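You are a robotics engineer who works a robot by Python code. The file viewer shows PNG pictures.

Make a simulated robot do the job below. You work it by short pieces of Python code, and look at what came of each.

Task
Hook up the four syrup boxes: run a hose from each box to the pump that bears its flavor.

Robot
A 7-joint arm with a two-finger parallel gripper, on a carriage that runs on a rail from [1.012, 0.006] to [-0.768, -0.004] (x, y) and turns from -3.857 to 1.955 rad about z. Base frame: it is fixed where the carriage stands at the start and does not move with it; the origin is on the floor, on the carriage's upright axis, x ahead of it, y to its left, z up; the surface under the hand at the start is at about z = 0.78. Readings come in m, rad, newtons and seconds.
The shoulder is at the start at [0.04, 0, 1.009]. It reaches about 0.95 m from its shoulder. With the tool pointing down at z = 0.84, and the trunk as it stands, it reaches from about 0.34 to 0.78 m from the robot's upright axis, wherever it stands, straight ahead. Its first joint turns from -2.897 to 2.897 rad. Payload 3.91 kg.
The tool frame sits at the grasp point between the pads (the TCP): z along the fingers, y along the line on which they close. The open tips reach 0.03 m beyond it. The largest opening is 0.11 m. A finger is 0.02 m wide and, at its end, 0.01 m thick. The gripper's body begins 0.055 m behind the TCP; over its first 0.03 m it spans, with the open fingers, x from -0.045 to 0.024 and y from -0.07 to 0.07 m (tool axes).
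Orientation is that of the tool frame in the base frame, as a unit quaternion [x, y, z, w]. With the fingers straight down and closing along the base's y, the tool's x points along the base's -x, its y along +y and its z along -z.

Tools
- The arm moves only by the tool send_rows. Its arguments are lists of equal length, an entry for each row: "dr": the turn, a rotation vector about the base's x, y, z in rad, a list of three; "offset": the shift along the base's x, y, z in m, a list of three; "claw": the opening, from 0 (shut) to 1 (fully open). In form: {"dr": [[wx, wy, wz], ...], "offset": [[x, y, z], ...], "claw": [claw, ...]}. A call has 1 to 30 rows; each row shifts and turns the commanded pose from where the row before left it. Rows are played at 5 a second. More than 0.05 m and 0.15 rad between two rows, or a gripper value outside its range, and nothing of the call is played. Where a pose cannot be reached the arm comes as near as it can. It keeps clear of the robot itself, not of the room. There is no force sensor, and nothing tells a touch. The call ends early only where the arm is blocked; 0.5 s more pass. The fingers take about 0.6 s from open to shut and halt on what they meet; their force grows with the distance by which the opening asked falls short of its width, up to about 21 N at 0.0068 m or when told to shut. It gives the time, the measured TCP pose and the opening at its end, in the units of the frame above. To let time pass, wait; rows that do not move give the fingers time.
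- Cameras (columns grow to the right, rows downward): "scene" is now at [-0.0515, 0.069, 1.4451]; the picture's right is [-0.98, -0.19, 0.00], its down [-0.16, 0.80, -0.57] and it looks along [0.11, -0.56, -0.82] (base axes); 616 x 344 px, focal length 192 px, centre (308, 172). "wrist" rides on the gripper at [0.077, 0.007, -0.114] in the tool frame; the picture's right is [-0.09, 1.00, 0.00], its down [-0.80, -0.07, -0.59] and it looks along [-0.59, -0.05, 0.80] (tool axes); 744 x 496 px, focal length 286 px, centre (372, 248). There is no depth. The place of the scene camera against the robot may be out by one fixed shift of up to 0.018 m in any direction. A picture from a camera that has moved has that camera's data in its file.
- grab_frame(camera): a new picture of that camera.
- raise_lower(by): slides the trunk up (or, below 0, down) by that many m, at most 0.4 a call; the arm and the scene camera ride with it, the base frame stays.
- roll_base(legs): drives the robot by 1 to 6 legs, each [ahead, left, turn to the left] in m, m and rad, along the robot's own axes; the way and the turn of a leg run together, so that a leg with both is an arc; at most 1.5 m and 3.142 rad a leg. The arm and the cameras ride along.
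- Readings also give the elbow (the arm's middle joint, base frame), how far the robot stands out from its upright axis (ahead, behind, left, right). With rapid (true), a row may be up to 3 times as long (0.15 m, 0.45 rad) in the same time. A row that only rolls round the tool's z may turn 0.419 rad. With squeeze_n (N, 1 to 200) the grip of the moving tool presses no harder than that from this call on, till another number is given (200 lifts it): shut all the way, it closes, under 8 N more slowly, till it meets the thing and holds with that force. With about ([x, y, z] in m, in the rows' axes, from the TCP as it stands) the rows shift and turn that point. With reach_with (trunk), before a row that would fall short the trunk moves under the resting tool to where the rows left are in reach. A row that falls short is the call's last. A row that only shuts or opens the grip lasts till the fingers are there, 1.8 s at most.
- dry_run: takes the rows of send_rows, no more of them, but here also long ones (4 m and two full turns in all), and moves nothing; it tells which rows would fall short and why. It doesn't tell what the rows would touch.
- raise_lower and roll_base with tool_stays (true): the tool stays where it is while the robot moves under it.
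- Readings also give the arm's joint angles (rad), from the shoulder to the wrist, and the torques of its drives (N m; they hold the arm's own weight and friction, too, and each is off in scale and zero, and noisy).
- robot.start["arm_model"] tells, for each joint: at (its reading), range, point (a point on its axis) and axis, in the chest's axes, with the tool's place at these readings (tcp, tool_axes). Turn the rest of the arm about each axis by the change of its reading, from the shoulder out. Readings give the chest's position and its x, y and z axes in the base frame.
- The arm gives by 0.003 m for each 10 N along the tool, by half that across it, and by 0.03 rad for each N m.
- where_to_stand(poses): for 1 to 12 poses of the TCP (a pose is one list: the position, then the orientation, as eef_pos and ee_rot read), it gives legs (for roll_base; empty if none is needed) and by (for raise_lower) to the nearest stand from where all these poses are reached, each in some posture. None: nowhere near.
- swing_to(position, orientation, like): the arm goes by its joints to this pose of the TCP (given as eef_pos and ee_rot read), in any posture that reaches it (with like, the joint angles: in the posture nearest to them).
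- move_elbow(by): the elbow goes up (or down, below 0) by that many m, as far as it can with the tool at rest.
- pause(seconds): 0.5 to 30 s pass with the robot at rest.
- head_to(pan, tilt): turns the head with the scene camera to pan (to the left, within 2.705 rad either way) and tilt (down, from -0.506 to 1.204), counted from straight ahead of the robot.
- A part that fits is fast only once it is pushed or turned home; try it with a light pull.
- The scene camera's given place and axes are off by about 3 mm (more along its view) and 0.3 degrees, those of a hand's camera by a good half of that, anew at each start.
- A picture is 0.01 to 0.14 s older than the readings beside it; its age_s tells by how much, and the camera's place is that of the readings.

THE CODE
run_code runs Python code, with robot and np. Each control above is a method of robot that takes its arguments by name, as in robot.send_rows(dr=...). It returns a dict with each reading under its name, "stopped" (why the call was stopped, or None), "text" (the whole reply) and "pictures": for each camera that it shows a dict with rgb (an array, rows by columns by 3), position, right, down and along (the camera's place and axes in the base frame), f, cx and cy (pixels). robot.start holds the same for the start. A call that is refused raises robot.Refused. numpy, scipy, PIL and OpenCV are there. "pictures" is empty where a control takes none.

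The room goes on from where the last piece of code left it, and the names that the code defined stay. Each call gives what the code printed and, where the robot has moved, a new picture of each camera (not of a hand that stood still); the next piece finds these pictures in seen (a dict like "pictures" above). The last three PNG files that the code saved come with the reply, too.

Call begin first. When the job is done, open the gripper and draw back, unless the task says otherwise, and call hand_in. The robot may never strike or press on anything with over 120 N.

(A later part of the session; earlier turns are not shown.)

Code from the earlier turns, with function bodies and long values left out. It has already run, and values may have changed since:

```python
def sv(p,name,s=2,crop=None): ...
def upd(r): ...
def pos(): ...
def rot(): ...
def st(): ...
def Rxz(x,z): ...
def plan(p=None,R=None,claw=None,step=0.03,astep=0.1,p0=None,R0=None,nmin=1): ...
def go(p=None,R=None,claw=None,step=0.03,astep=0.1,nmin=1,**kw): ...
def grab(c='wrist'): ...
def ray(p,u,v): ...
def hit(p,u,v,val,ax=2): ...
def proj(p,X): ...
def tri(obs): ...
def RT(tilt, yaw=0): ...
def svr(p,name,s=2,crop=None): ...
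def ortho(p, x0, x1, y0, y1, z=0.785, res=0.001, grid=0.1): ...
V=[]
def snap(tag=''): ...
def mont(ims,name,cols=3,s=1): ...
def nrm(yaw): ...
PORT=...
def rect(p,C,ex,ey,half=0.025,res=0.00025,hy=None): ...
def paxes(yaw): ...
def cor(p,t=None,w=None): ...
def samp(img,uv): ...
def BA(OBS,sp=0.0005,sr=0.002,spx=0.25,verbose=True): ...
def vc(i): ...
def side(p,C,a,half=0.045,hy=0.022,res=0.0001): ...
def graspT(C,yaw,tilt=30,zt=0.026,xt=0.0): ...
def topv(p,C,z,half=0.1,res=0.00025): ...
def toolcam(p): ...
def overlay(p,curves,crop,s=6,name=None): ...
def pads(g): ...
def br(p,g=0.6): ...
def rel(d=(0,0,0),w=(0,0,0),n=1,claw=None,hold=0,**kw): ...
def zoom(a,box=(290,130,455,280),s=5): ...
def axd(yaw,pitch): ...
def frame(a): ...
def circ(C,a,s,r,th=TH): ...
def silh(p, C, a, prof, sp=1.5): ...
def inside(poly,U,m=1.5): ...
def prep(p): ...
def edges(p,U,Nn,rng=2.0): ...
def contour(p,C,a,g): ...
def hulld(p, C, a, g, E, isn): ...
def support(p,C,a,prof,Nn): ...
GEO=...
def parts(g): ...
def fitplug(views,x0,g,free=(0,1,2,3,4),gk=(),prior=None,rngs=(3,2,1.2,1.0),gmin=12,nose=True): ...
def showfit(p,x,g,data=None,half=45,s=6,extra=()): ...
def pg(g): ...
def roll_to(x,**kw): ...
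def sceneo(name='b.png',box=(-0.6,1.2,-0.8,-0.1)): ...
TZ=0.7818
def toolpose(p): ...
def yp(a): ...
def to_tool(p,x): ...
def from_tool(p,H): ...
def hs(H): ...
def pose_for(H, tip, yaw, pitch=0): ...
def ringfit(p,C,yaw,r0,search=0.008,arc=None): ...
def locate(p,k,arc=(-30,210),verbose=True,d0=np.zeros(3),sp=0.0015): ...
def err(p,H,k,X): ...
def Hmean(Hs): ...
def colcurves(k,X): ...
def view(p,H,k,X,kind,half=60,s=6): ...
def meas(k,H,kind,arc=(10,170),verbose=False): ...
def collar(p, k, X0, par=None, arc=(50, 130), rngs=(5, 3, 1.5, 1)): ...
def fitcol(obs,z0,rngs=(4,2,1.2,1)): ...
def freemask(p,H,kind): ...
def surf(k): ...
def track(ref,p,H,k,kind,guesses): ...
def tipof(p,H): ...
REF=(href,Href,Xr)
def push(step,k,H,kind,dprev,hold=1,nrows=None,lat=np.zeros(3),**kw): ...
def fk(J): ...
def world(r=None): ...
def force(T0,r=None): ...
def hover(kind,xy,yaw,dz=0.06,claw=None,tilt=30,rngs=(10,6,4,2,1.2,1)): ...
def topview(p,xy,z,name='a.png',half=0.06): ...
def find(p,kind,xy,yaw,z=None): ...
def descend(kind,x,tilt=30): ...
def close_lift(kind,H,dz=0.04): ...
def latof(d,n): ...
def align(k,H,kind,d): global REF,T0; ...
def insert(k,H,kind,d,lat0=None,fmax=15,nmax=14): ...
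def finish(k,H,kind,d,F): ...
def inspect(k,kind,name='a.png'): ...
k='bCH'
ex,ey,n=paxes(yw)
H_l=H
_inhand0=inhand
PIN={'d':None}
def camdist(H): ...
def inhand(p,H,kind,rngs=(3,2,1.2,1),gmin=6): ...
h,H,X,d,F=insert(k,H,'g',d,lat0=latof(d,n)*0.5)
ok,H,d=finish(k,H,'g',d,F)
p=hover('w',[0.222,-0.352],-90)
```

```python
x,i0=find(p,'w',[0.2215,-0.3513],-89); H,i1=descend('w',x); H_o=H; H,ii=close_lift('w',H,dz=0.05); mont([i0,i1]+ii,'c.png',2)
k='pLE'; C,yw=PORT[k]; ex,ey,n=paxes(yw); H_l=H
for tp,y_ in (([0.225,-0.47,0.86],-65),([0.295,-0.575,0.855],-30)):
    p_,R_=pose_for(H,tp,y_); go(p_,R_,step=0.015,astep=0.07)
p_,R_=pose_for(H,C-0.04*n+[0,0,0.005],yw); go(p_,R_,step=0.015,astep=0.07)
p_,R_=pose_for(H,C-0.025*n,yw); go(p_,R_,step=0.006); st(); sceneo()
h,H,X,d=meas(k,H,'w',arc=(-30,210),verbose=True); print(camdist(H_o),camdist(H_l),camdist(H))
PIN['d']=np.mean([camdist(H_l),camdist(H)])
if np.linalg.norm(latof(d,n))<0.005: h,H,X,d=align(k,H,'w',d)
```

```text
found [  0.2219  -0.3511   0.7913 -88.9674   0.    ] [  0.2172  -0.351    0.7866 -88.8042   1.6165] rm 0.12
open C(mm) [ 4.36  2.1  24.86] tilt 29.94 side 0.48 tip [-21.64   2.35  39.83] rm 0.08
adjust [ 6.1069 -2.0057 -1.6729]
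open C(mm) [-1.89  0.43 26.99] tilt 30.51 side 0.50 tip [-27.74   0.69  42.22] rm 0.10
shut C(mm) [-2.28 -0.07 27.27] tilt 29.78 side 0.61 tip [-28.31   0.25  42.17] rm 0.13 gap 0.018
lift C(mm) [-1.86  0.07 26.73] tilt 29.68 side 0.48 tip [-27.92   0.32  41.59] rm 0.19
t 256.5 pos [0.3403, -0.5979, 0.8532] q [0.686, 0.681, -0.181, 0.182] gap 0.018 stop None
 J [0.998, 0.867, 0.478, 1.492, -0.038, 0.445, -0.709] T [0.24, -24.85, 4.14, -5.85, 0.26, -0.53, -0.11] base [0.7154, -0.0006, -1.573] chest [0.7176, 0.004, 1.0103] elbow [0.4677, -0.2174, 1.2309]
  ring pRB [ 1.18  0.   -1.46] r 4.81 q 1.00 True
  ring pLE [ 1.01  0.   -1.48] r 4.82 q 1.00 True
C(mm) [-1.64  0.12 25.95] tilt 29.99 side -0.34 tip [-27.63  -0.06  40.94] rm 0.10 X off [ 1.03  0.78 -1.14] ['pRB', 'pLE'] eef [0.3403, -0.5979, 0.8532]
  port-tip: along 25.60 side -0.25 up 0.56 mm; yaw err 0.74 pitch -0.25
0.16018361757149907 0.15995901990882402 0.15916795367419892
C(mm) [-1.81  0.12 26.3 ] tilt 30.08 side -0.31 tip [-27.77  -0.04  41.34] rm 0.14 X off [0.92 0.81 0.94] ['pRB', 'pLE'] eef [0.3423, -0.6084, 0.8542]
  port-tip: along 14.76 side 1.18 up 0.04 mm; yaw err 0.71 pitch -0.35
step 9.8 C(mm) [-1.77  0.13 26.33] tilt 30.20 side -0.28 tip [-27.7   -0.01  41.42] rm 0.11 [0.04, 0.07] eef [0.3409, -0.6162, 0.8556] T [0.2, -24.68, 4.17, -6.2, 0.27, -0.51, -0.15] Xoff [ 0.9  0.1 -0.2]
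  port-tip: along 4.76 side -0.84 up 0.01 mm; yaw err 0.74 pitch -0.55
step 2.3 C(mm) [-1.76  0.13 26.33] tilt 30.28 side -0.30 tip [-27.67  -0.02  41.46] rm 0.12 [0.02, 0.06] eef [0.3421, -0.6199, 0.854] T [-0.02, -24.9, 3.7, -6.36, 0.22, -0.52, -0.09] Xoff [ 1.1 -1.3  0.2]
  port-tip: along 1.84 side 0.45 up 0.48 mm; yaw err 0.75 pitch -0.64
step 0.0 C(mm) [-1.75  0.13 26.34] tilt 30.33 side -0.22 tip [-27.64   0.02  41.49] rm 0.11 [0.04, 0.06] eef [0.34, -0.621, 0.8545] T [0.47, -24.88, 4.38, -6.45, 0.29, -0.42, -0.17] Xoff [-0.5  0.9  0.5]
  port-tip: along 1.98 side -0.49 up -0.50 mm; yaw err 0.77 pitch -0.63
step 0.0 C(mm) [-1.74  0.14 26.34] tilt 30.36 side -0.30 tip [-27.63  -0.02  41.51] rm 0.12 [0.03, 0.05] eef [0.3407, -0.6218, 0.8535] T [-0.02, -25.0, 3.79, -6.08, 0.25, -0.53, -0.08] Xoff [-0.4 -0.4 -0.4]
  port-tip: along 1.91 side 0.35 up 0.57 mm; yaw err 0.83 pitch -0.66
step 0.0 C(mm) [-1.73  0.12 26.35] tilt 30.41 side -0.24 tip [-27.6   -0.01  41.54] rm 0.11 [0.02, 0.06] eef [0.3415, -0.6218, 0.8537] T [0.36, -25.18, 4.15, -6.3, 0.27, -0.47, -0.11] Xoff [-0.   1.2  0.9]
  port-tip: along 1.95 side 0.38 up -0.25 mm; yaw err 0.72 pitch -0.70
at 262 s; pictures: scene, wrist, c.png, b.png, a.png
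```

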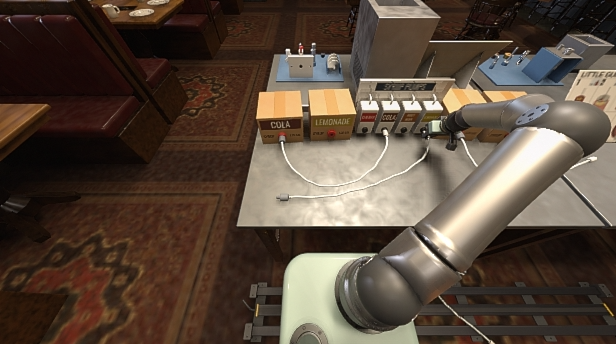

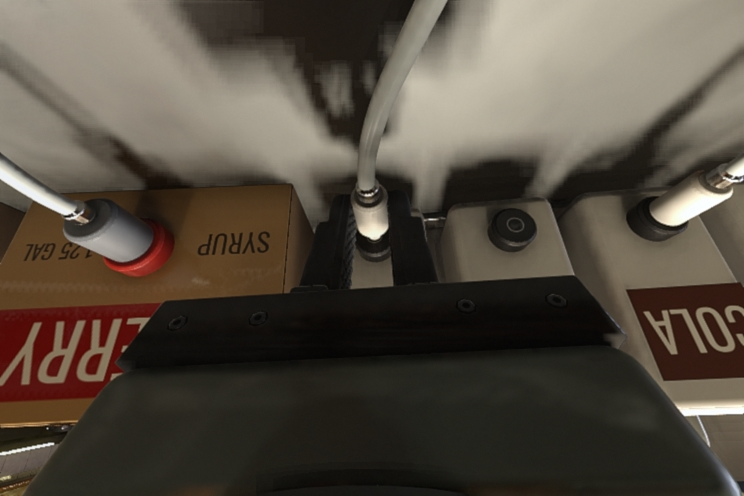

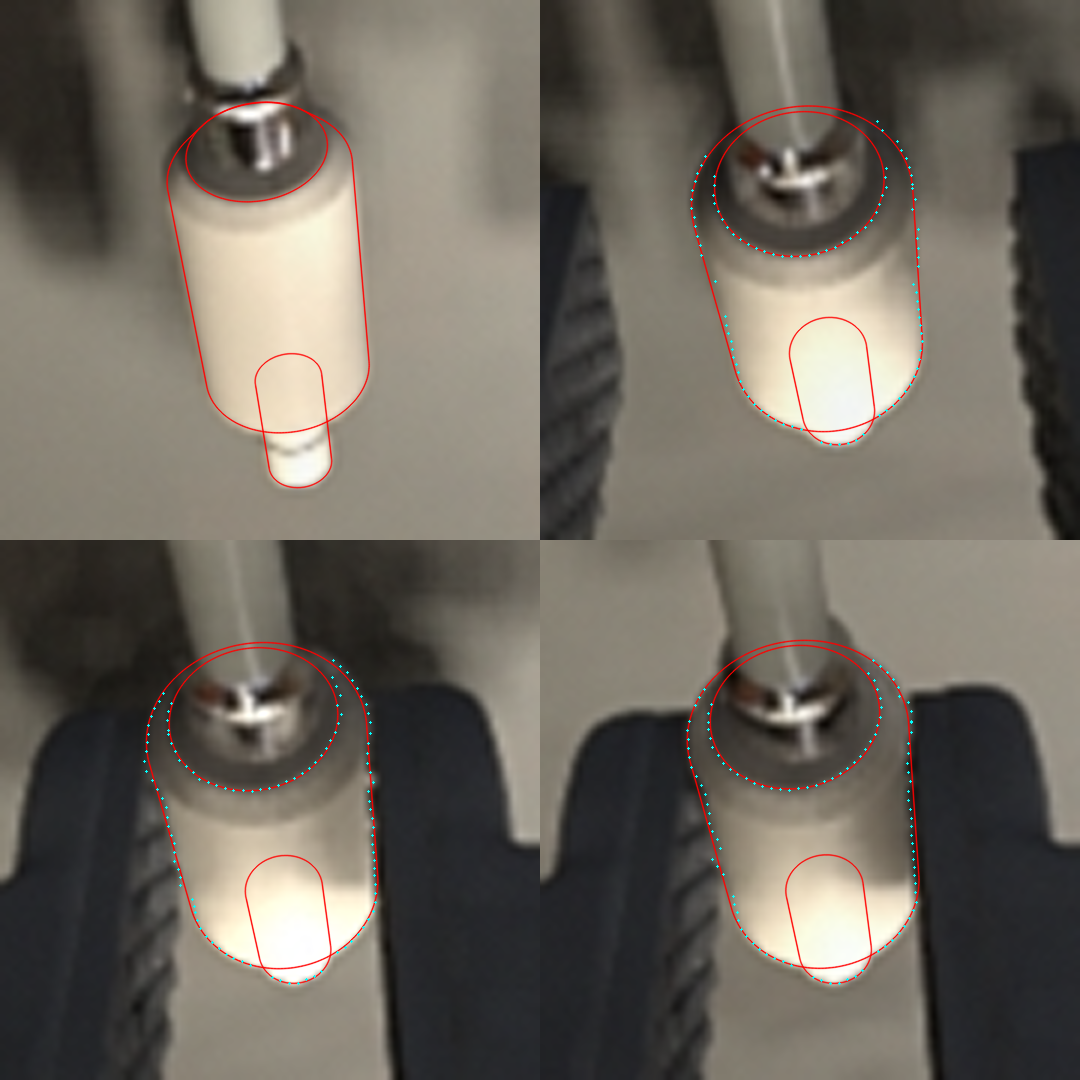

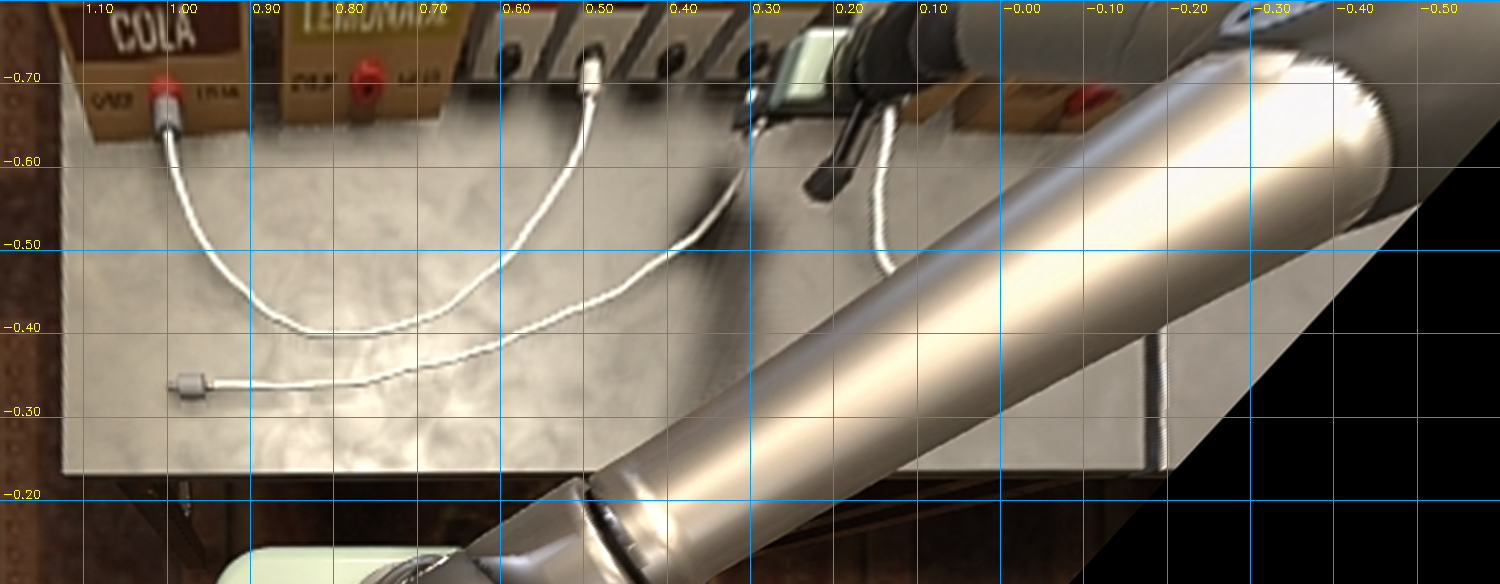

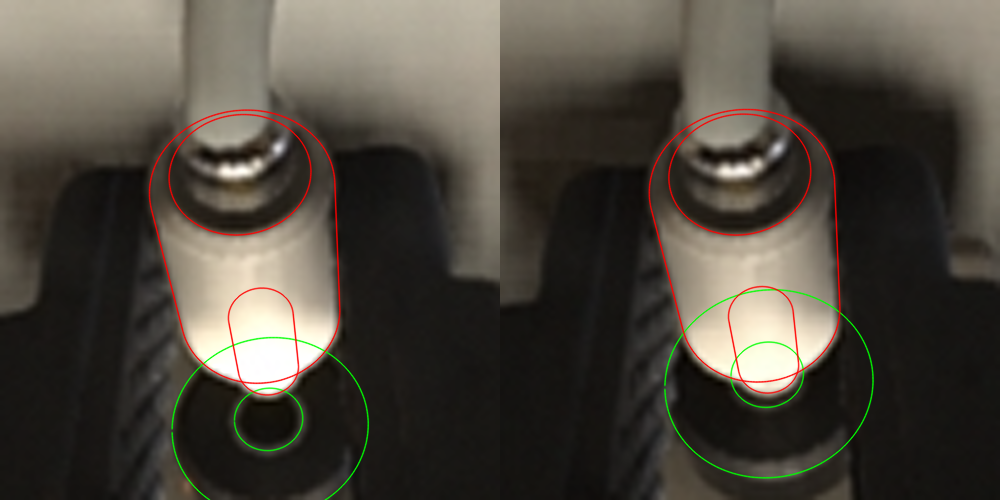

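```python
h,H,X,d,F=insert(k,H,'w',d,lat0=latof(d,n)*0.5)
```

```text
step 2.5 C(mm) [-1.71  0.11 26.36] tilt 30.49 side -0.27 tip [-27.56  -0.03  41.58] rm 0.12 [0.02, 0.06] eef [0.3407, -0.6237, 0.855] T [0.51, -25.45, 4.11, -6.05, 0.26, -0.54, -0.12] Xoff [-0.6  0.5 -1.2]
  port-tip: along -0.02 side 0.29 up -0.08 mm; yaw err 0.72 pitch -0.88
   F [0.  0.5 0.6] along -0.5
step 2.5 C(mm) [-1.63  0.1  26.4 ] tilt 30.91 side -0.31 tip [-27.37  -0.06  41.81] rm 0.11 [0.02, 0.08] eef [0.3413, -0.6249, 0.8546] T [-0.39, -25.03, 4.07, -6.6, 0.27, -0.47, -0.08] Xoff [0.3 0.4 0.7]
  port-tip: along -2.41 side 0.06 up 0.13 mm; yaw err 0.83 pitch -1.28
   F [ 0.3 -0.3  0.3] along 0.3
step 2.5 C(mm) [-1.71  0.11 26.36] tilt 30.58 side -0.29 tip [-27.53  -0.04  41.63] rm 0.13 [0.03, 0.08] eef [0.3396, -0.6269, 0.8554] T [-0.94, -25.33, 4.42, -7.08, 0.3, -0.73, -0.08] Xoff [ 0.6  1.1 -0.9]
  port-tip: along -4.41 side -0.02 up 0.12 mm; yaw err 0.82 pitch -1.01
   F [ 0.1 -1.7  0.4] along 1.7
step 2.5 C(mm) [-1.7   0.11 26.36] tilt 30.55 side -0.29 tip [-27.54  -0.05  41.61] rm 0.11 [0.03, 0.11] eef [0.3422, -0.6285, 0.8548] T [-1.22, -25.65, 5.32, -7.27, 0.48, -1.16, -0.09] Xoff [-0.7 -0.2 -0.3]
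  port-tip: along -5.86 side -0.06 up 0.10 mm; yaw err 0.78 pitch -1.09
   F [-0.1 -3.8  0.3] along 3.8
step 2.5 C(mm) [-1.73  0.11 26.35] tilt 30.39 side -0.32 tip [-27.61  -0.05  41.52] rm 0.11 [0.03, 0.1] eef [0.3415, -0.6316, 0.8536] T [-0.98, -25.78, 4.67, -7.56, 0.41, -1.08, -0.08] Xoff [ 0.5  0.5 -0. ]
  port-tip: along -8.75 side -0.13 up 0.03 mm; yaw err 0.86 pitch -0.97
   F [-0.5 -3.1  0.6] along 3.1
step 2.5 C(mm) [-1.75  0.12 26.34] tilt 30.34 side -0.33 tip [-27.64  -0.05  41.49] rm 0.10 [0.03, 0.11] eef [0.3419, -0.6317, 0.8553] T [-1.35, -26.37, 5.41, -7.95, 0.53, -1.53, -0.09] Xoff [ 1.1  0.2 -0.9]
  port-tip: along -9.59 side -0.11 up -0.04 mm; yaw err 0.82 pitch -1.00
   F [-0.8 -5.1  0.9] along 5.1
step 2.5 C(mm) [-1.73  0.12 26.35] tilt 30.38 side -0.31 tip [-27.62  -0.05  41.52] rm 0.11 [0.02, 0.1] eef [0.34, -0.6337, 0.8549] T [-2.89, -26.29, 6.25, -8.93, 0.61, -1.94, -0.05] Xoff [ 0.5 -0.1  0.3]
  port-tip: along -10.84 side -0.03 up -0.01 mm; yaw err 0.72 pitch -1.19
   F [-0.8 -8.4  0.4] along 8.4
step 2.5 C(mm) [-1.73  0.12 26.35] tilt 30.39 side -0.27 tip [-27.61  -0.02  41.53] rm 0.11 [0.04, 0.11] eef [0.3417, -0.6354, 0.8548] T [-3.47, -27.02, 7.31, -9.43, 0.85, -2.54, -0.07] Xoff [-0.2  0.9  0.8]
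  port-tip: along -11.67 side -0.14 up -0.02 mm; yaw err 0.73 pitch -1.30
   F [ -1.1 -11.2   0.7] along 11.2
step 2.5 C(mm) [-1.7   0.13 26.37] tilt 30.46 side -0.20 tip [-27.56   0.02  41.57] rm 0.11 [0.06, 0.1] eef [0.3403, -0.6384, 0.8539] T [-2.87, -27.17, 7.33, -8.98, 0.89, -2.36, -0.11] Xoff [0.2 0.6 1.6]
  port-tip: along -15.52 side -0.17 up 0.26 mm; yaw err 0.53 pitch -1.34
   F [-0.8 -9.9  1.2] along 9.9
step 2.5 C(mm) [-1.68  0.12 26.38] tilt 30.38 side -0.12 tip [-27.56   0.06  41.55] rm 0.12 [0.07, 0.11] eef [0.3402, -0.6386, 0.8539] T [-5.55, -26.92, 8.25, -10.7, 1.03, -3.35, -0.03] Xoff [-0.1 -0.1  0.1]
  port-tip: along -15.35 side -0.26 up 0.26 mm; yaw err 0.53 pitch -1.47
   F [ -1.8 -16.8  -0.6] along 16.8
at 269 s; pictures: scene, wrist, a.png
```

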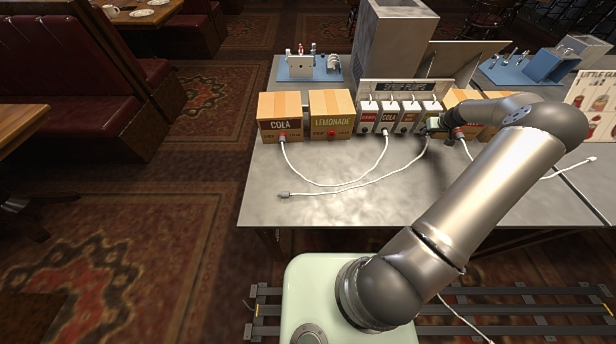

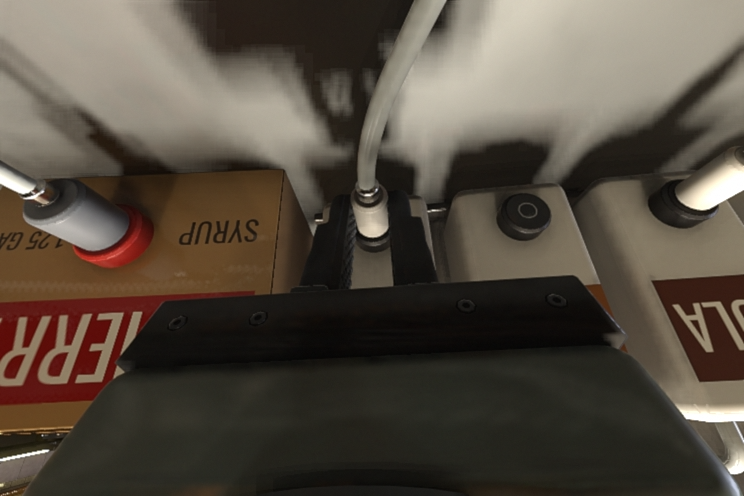

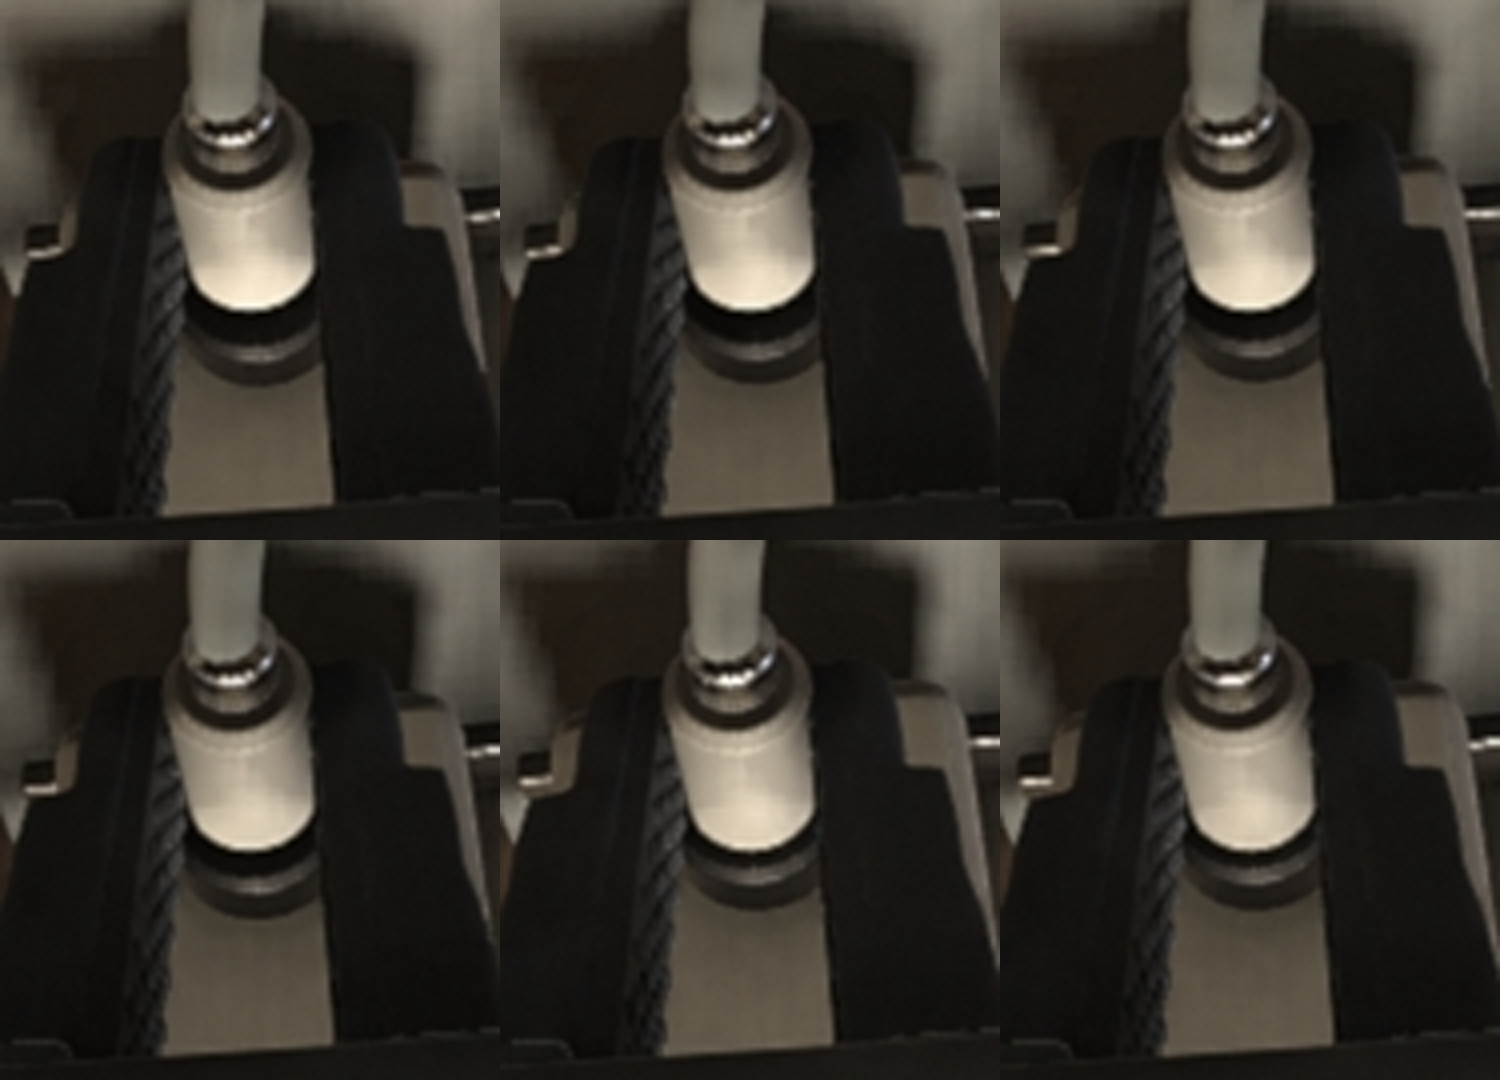

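```python
ok,H,d=finish(k,H,'w',d,F); PIN['d']=None
if ok:
    go([0.39,-0.60,0.95],RT(5,-30),claw=0.8); inspect(k,'w','c.png'); st()
    go([0.6,-0.5,1.05],RT(10,0)); go([0.85,-0.45,1.05],RT(15,45)); roll_to(0.42,tool_stays=True); upd(robot.move_elbow(by=0.1)); st(); sceneo()
    p=hover('g',[0.965,-0.355],93); st(); topview(p,[0.965,-0.355],0.7958)
```

```text
step -7.0 C(mm) [-1.67  0.12 26.38] tilt 30.33 side 0.04 tip [-27.57   0.14  41.53] rm 0.11 [0.06, 0.11] eef [0.3403, -0.6384, 0.8535] T [-0.79, -27.13, 4.73, -7.55, 0.47, -0.62, -0.11] Xoff [-0.   0.7 -0.6]
  port-tip: along -15.68 side -0.10 up 0.21 mm; yaw err 0.46 pitch -0.82
   F [1.  0.2 3.5]
step -1.5 C(mm) [-1.69  0.12 26.37] tilt 30.24 side 0.03 tip [-27.61   0.14  41.48] rm 0.11 [0.06, 0.1] eef [0.3404, -0.6383, 0.8534] T [1.01, -26.87, 3.72, -6.46, 0.23, 0.01, -0.13] Xoff [ 0.4 -0.5  0.3]
  port-tip: along -15.62 side -0.14 up 0.13 mm; yaw err 0.52 pitch -0.50
   F [1.2 4.6 3.9]
held True moved -0.27 mm
step 5.7 C(mm) [-1.68  0.13 26.38] tilt 30.20 side 0.00 tip [-27.61   0.13  41.47] rm 0.12 [0.05, 0.09] eef [0.3402, -0.6386, 0.8538] T [-3.35, -28.08, 7.01, -10.15, 0.79, -2.5, 0.0] Xoff [ 1.   0.2 -0.4]
  port-tip: along -15.77 side -0.10 up 0.22 mm; yaw err 0.36 pitch -1.11
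   F [ -1.2 -10.1   2.4]
step -3.8 C(mm) [-1.67  0.12 26.39] tilt 30.34 side -0.02 tip [-27.56   0.11  41.54] rm 0.11 [0.05, 0.1] eef [0.3403, -0.6384, 0.8535] T [-0.57, -27.35, 4.86, -7.64, 0.49, -0.86, -0.09] Xoff [-0.2  0.1 -0.1]
  port-tip: along -15.82 side -0.11 up 0.28 mm; yaw err 0.41 pitch -0.87
   F [ 0.5 -0.6  3.4]
seated offset [ 2.2906  2.6825  6.0251 -1.1177 -2.0316] 0.028027959941581713
t 276.0 pos [0.3897, -0.5983, 0.9496] q [0.864, 0.501, -0.041, 0.024] gap 0.0882 stop None
 J [0.595, 0.754, 0.113, 1.225, -0.091, 1.073, 0.049] T [0.55, -24.65, 1.18, -6.85, 0.21, -0.18, -0.12] base [0.7154, -0.0006, -1.573] chest [0.7177, 0.0042, 1.009] elbow [0.5588, -0.2765, 1.2621]
t 287.6 pos [0.8469, -0.4506, 1.0518] q [0.376, 0.918, -0.047, 0.119] gap 0.0882 stop None
 J [-0.48, 0.459, 0.449, 1.497, -0.25, 0.977, 0.185] T [0.91, -18.66, 2.33, -6.97, 0.0, -0.33, -0.04] base [0.4169, 0.0023, -1.57] chest [0.4174, 0.0011, 1.0102] elbow [0.5279, -0.2088, 1.3372]
t 289.9 pos [0.9526, -0.3552, 0.8784] q [-0.028, 0.966, 0.009, 0.257] gap 0.0455 stop None
 J [-0.414, 0.785, 0.721, 1.717, -0.36, 0.393, -0.449] T [0.51, -20.76, 5.59, -5.27, 0.14, -0.61, -0.12] base [0.4169, 0.0023, -1.57] chest [0.4174, 0.0012, 1.0102] elbow [0.5575, -0.294, 1.2581]
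at 290 s; pictures: scene, wrist, c.png, b.png, a.png
```

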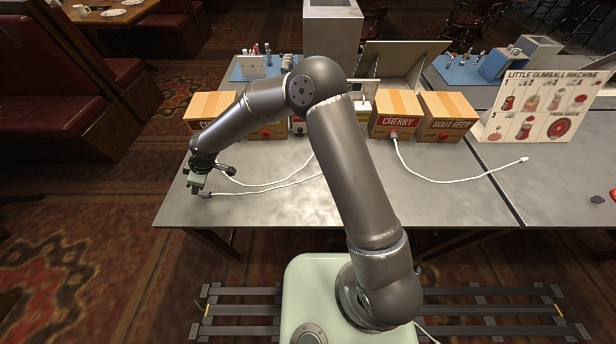

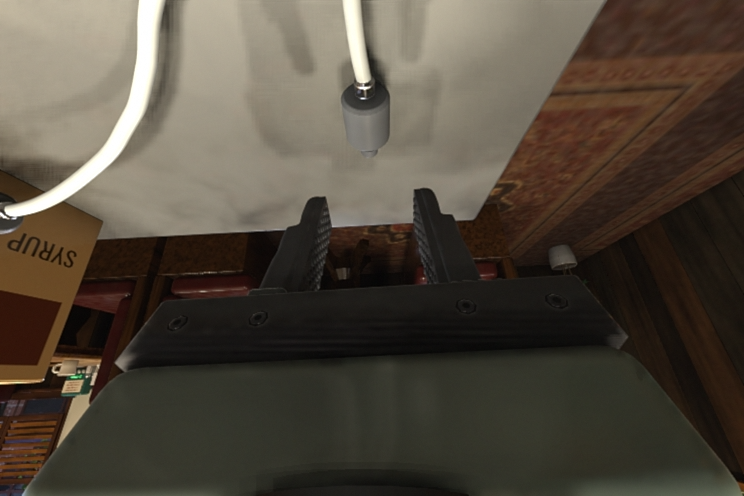

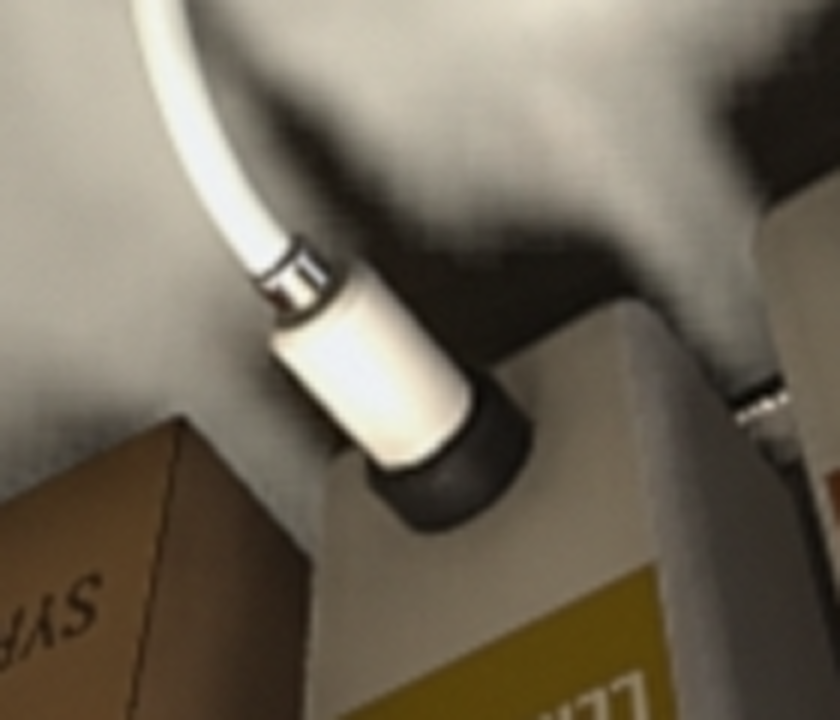

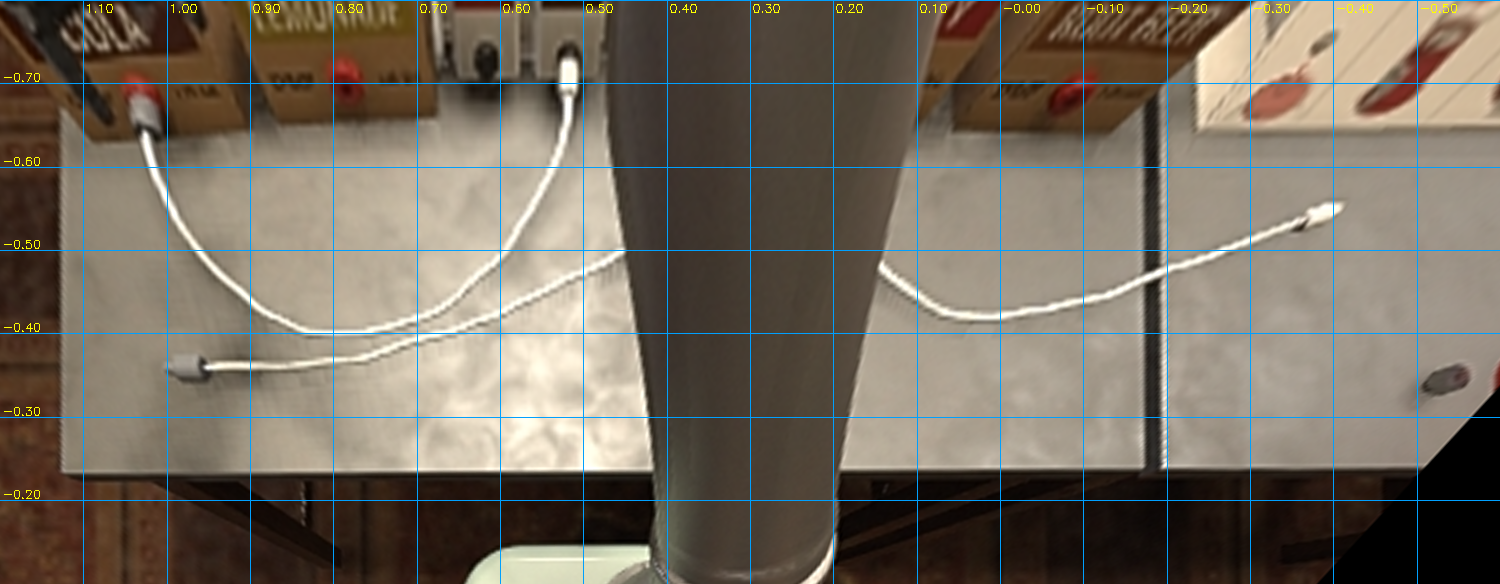

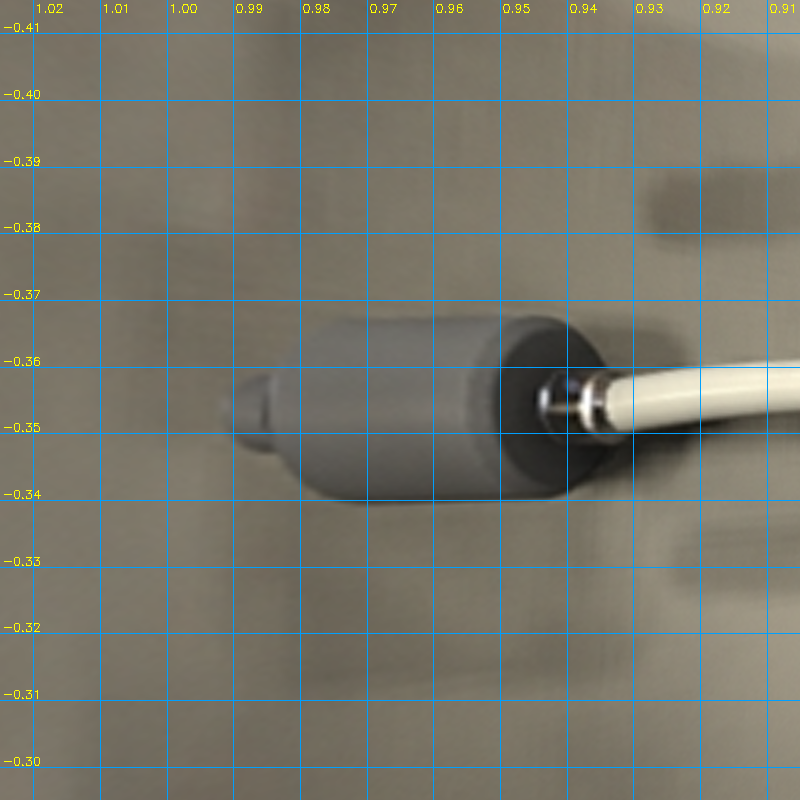

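```python
def find(p,kind,xy,yaw,z=None):
    z=TZ+GEO[kind]['R']-0.0005 if z is None else z
    x,_,sd,rm,data=fitplug([cor(p)],[xy[0],xy[1],z,yaw,0],GEO[kind],free=(0,1,3),rngs=(6,4,2,1.2),gmin=6)
    x2,_,sd,rm,data=fitplug([cor(p)],x,GEO[kind],gmin=6,rngs=(2,1.2,1)); print('found',x,x2,'rm %.2f'%rm)
    return x,showfit(cor(p),x2,GEO[kind],data)
x,i0=find(p,'g',[0.957,-0.3535],91.5); H,i1=descend('g',x); H_o=H; H,ii=close_lift('g',H,dz=0.035); mont([i0,i1]+ii,'c.png',2)
k='bLE'; C,yw=PORT[k]; ex,ey,n=paxes(yw); H_l=H
for tp,y_ in (([0.94,-0.42,0.91],72),([0.86,-0.54,0.92],35),([0.775,-0.585,0.87],10)):
    p_,R_=pose_for(H,tp,y_); go(p_,R_,step=0.015,astep=0.07)
p_,R_=pose_for(H,C-0.035*n+[0,0,0.005],yw); go(p_,R_,step=0.012,astep=0.07)
p_,R_=pose_for(H,C-0.025*n,yw); go(p_,R_,step=0.006); st(); sceneo()
h,H,X,d=meas(k,H,'g',arc=(-30,210),verbose=True); print(camdist(H_o),camdist(H_l),camdist(H))
PIN['d']=np.mean([camdist(H_l),camdist(H)])-0.0004
if np.linalg.norm(latof(d,n))<0.005: h,H,X,d=align(k,H,'g',d)
```

```text
found [ 0.9568 -0.3537  0.7953 91.1544  0.    ] [ 0.958  -0.3536  0.7937 91.4282 -0.1751] rm 0.07
open C(mm) [-1.88  1.2  27.03] tilt 30.25 side 0.09 tip [-27.8    1.25  42.15] rm 0.04
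adjust [ 1.872   1.227  -2.9804]
open C(mm) [-1.65 -0.17 23.3 ] tilt 30.10 side 0.07 tip [-27.6   -0.13  38.35] rm 0.08
shut C(mm) [-1.2  -0.03 23.07] tilt 30.63 side 0.50 tip [-27.01   0.23  38.36] rm 0.05 gap 0.0269
lift C(mm) [-1.27  0.03 23.04] tilt 31.10 side 0.22 tip [-26.96   0.14  38.54] rm 0.07
t 302.5 pos [0.7603, -0.573, 0.8515] q [0.659, 0.703, -0.185, 0.193] gap 0.0269 stop None
 J [-0.942, 0.757, -0.391, 1.702, -0.202, 0.286, 0.833] T [0.46, -22.52, -3.02, -5.61, -0.04, -0.5, -0.15] base [0.4169, 0.0023, -1.57] chest [0.4174, 0.001, 1.0101] elbow [0.6424, -0.2184, 1.2613]
  ring bLE [-0.84 -0.06  0.1 ] r 6.84 q 1.00 True
  ring pCH [-1.31 -0.    0.32] r 4.79 q 1.00 True
C(mm) [-1.16  0.11 22.59] tilt 30.36 side 0.37 tip [-27.05   0.31  37.76] rm 0.09 X off [-0.86  0.43  0.3 ] ['bLE', 'pCH'] eef [0.7603, -0.573, 0.8515]
  port-tip: along 25.36 side -1.21 up 0.69 mm; yaw err -0.13 pitch 0.66
0.15688070346230412 0.1564598399900073 0.15601178736141427
C(mm) [-1.08  0.13 22.44] tilt 30.23 side 0.32 tip [-27.     0.3   37.54] rm 0.09 X off [-0.63  1.43 -0.  ] ['bLE', 'pCH'] eef [0.7608, -0.5837, 0.8495]
  port-tip: along 14.93 side -0.19 up -0.13 mm; yaw err -0.13 pitch 0.77
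step 9.9 C(mm) [-1.14  0.15 22.41] tilt 30.00 side 0.08 tip [-27.12   0.19  37.41] rm 0.10 [0.02, 0.02, 0.06] eef [0.7632, -0.5921, 0.8498] T [0.47, -23.32, -2.69, -5.98, 0.0, -0.53, -0.11] Xoff [ 0.6  0.5 -0.5]
  port-tip: along 6.15 side 0.23 up 0.57 mm; yaw err 0.10 pitch 1.08
step 3.7 C(mm) [-0.92  0.12 22.53] tilt 30.61 side 0.22 tip [-26.74   0.24  37.8 ] rm 0.10 [0.03, 0.02, 0.06] eef [0.7618, -0.5957, 0.8512] T [0.31, -23.24, -2.58, -5.98, 0.0, -0.52, -0.13] Xoff [-0.1  0.3 -0.2]
  port-tip: along 2.77 side -0.00 up 0.27 mm; yaw err -0.09 pitch 0.45
at 305 s; pictures: scene, wrist, c.png, b.png, a.png
```

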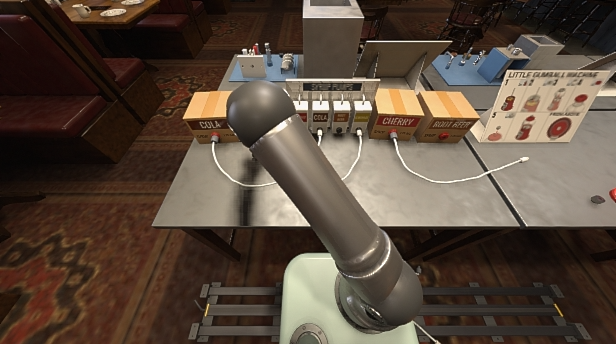

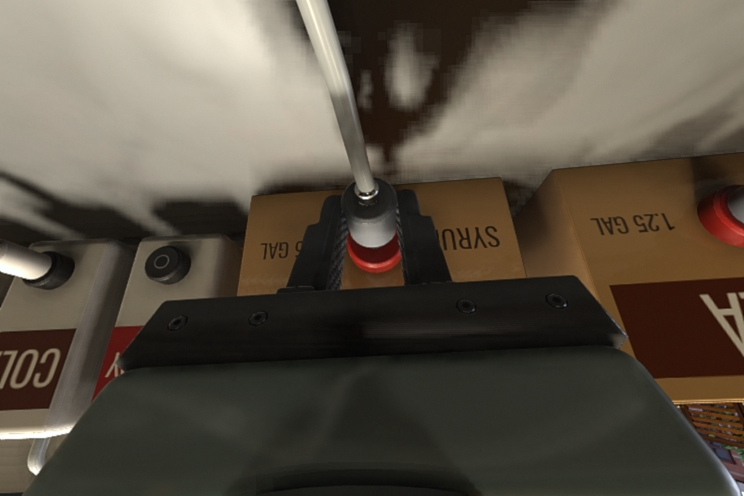

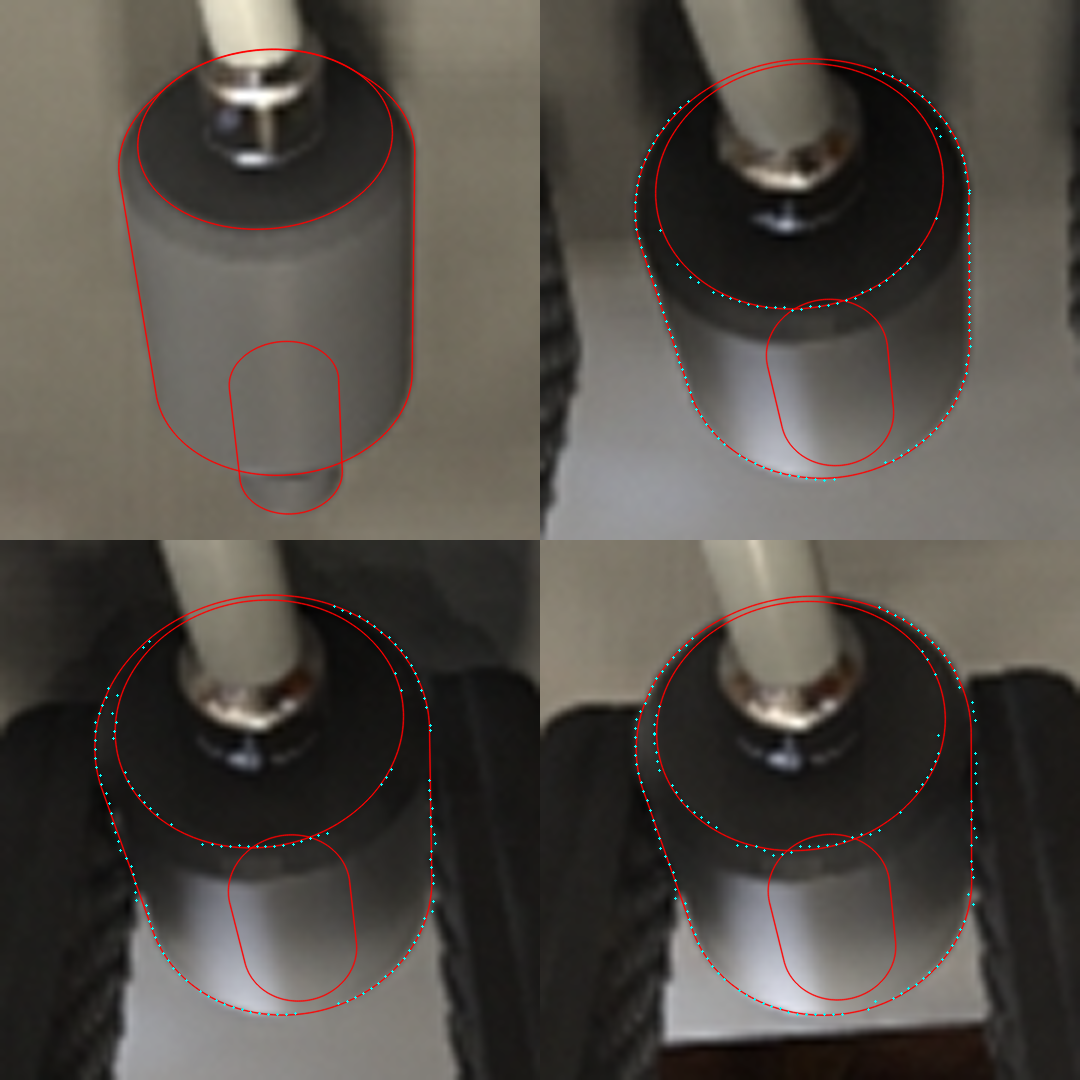

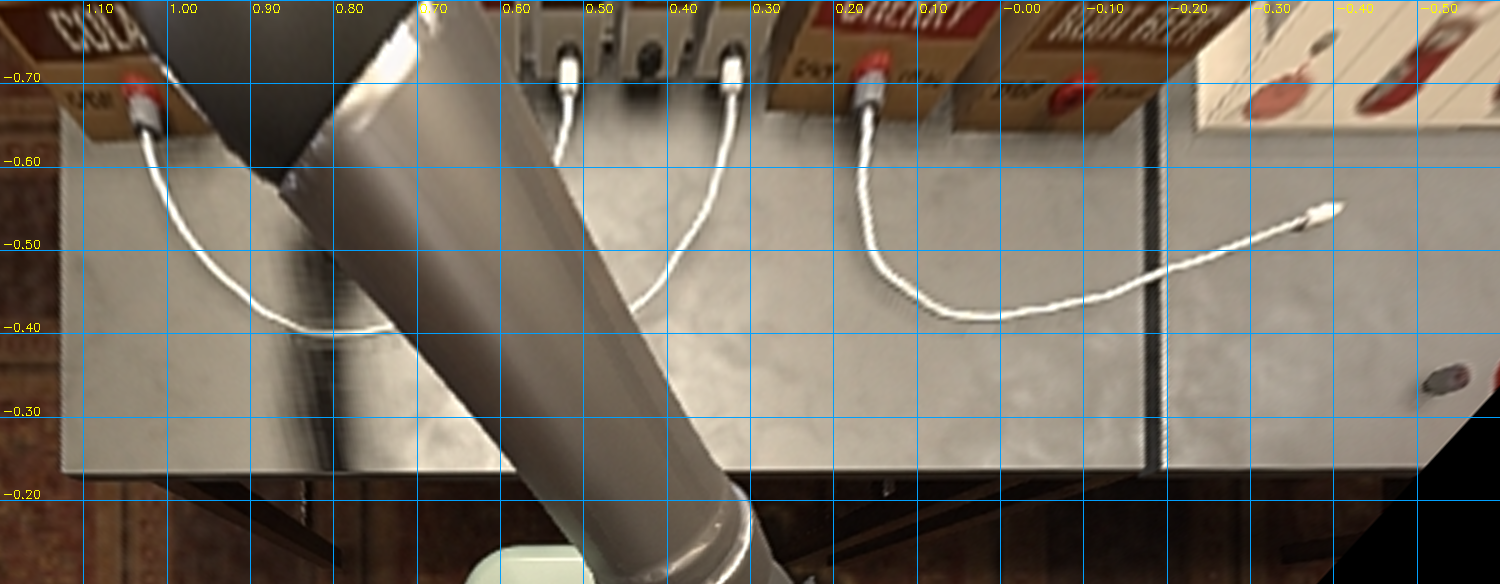

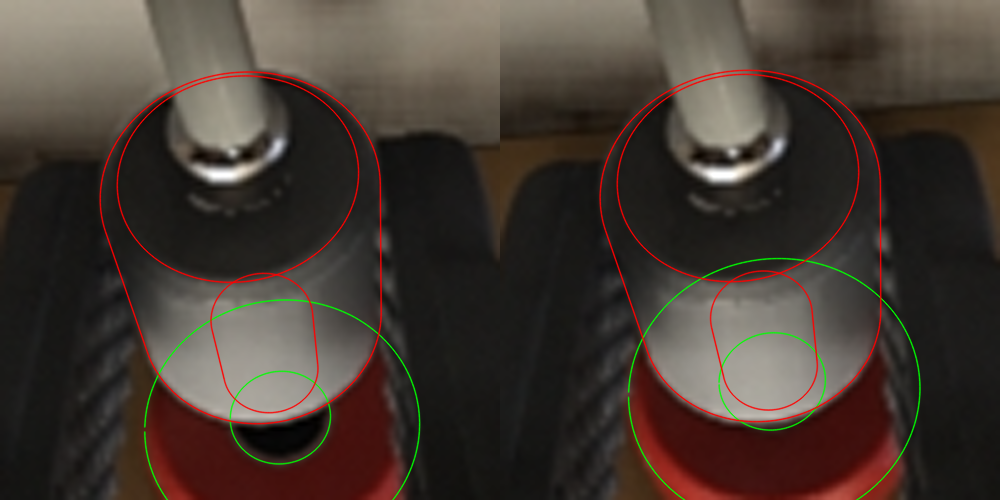

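```python
h,H,X,d,F=insert(k,H,'g',d,lat0=latof(d,n)*0.5)
```

```text
step 2.5 C(mm) [-0.89  0.14 22.55] tilt 30.61 side 0.26 tip [-26.71   0.27  37.82] rm 0.09 [0.02, 0.02, 0.07] eef [0.7645, -0.5989, 0.8515] T [-0.14, -23.42, -2.89, -5.82, 0.0, -0.53, -0.06] Xoff [ 0.5  0.4 -0.4]
  port-tip: along -0.72 side 1.04 up -0.75 mm; yaw err -0.05 pitch 0.57
   F [0.1 0.7 0.8] along -0.7
step 2.5 C(mm) [-0.86  0.13 22.56] tilt 30.73 side 0.28 tip [-26.65   0.28  37.89] rm 0.07 [0.03, 0.02, 0.05] eef [0.7634, -0.6007, 0.8506] T [0.84, -23.92, -2.83, -7.09, -0.03, -0.72, -0.15] Xoff [ 0.2 -0.   0.1]
  port-tip: along -2.25 side 0.45 up -0.12 mm; yaw err -0.14 pitch 0.27
   F [ 0.3 -0.9  1.3] along 1.0
step 2.5 C(mm) [-0.84  0.13 22.57] tilt 30.70 side 0.33 tip [-26.64   0.3   37.89] rm 0.09 [0.03, 0.01, 0.05] eef [0.7626, -0.6032, 0.8503] T [0.14, -25.73, -2.52, -8.31, -0.05, -1.31, -0.15] Xoff [1.1 1.5 0.6]
  port-tip: along -4.33 side 0.00 up 0.85 mm; yaw err -0.05 pitch 0.13
   F [ 1.8 -1.4  3.3] along 1.6
step 2.5 C(mm) [-0.86  0.13 22.56] tilt 30.73 side 0.29 tip [-26.65   0.28  37.89] rm 0.08 [0.03, 0.01, 0.05] eef [0.7625, -0.6052, 0.8513] T [0.78, -25.8, -3.64, -8.17, -0.2, -1.33, -0.12] Xoff [-0.4  1.1  0.1]
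  port-tip: along -6.12 side -0.06 up 0.90 mm; yaw err -0.05 pitch 0.05
   F [ 0.9 -2.5  3.4] along 2.5
step 2.5 C(mm) [-0.87  0.13 22.55] tilt 30.74 side 0.27 tip [-26.66   0.27  37.89] rm 0.09 [0.04, 0.01, 0.06] eef [0.7646, -0.6082, 0.8506] T [0.07, -25.41, -3.15, -8.21, -0.16, -1.32, -0.12] Xoff [-0.3  0.  -0.2]
  port-tip: along -9.29 side -0.10 up 0.86 mm; yaw err -0.04 pitch 0.03
   F [ 1.6 -2.   3. ] along 2.1
step 2.5 C(mm) [-0.89  0.13 22.55] tilt 30.72 side 0.23 tip [-26.68   0.25  37.87] rm 0.10 [0.05, 0.02, 0.07] eef [0.7632, -0.6094, 0.8501] T [0.64, -25.85, -3.66, -8.53, -0.24, -1.65, -0.14] Xoff [ 0.6 -0.2  1.2]
  port-tip: along -10.33 side -0.16 up 0.91 mm; yaw err 0.04 pitch -0.03
   F [ 1.8 -3.9  2.9] along 4.0
step 2.5 C(mm) [-0.95  0.12 22.51] tilt 30.52 side 0.14 tip [-26.79   0.19  37.75] rm 0.08 [0.05, 0.03, 0.08] eef [0.7636, -0.6103, 0.8507] T [1.7, -26.04, -4.65, -9.63, -0.38, -2.2, -0.14] Xoff [ 0.1  0.5 -0.3]
  port-tip: along -11.66 side -0.20 up 0.74 mm; yaw err 0.09 pitch -0.03
   F [ 2.3 -7.8  2.4] along 7.9
step 2.5 C(mm) [-0.9   0.13 22.54] tilt 30.56 side 0.06 tip [-26.73   0.16  37.79] rm 0.09 [0.05, 0.02, 0.08] eef [0.764, -0.6131, 0.8514] T [1.62, -25.7, -4.61, -10.02, -0.41, -2.21, -0.13] Xoff [0.2 0.8 2. ]
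  port-tip: along -14.11 side -0.14 up 0.83 mm; yaw err 0.27 pitch -0.06
   F [ 2.5 -8.2  2.2] along 8.3
step 2.5 C(mm) [-1.07  0.08 22.44] tilt 30.12 side 0.08 tip [-27.02   0.13  37.49] rm 0.10 [0.07, 0.02, 0.1] eef [0.7638, -0.6153, 0.8508] T [1.71, -25.97, -4.09, -10.45, -0.38, -2.33, -0.18] Xoff [ 1.   0.8 -0.2]
  port-tip: along -16.42 side -0.20 up 0.44 mm; yaw err 0.22 pitch 0.25
   F [ 3.1 -8.4  2.3] along 8.6
step 2.5 C(mm) [-1.05  0.04 22.45] tilt 30.12 side 0.05 tip [-27.     0.07  37.51] rm 0.10 [0.06, 0.02, 0.12] eef [0.764, -0.6155, 0.8509] T [2.46, -26.88, -5.13, -11.19, -0.55, -2.93, -0.19] Xoff [-0.1  1.1  0.6]
  port-tip: along -16.52 side -0.11 up 0.50 mm; yaw err 0.47 pitch 0.11
   F [  3.4 -11.6   2.6] along 11.8
step 2.5 C(mm) [-1.04  0.07 22.46] tilt 30.02 side -0.20 tip [-27.02  -0.03  37.46] rm 0.10 [0.06, 0.03, 0.07] eef [0.764, -0.6157, 0.851] T [4.97, -26.97, -6.96, -13.52, -0.76, -4.02, -0.18] Xoff [-0.2 -0.   2.2]
  port-tip: along -16.61 side -0.22 up 0.51 mm; yaw err 0.53 pitch -0.01
   F [  4.4 -19.8   1. ] along 20.0
at 311 s; pictures: scene, wrist, a.png
```

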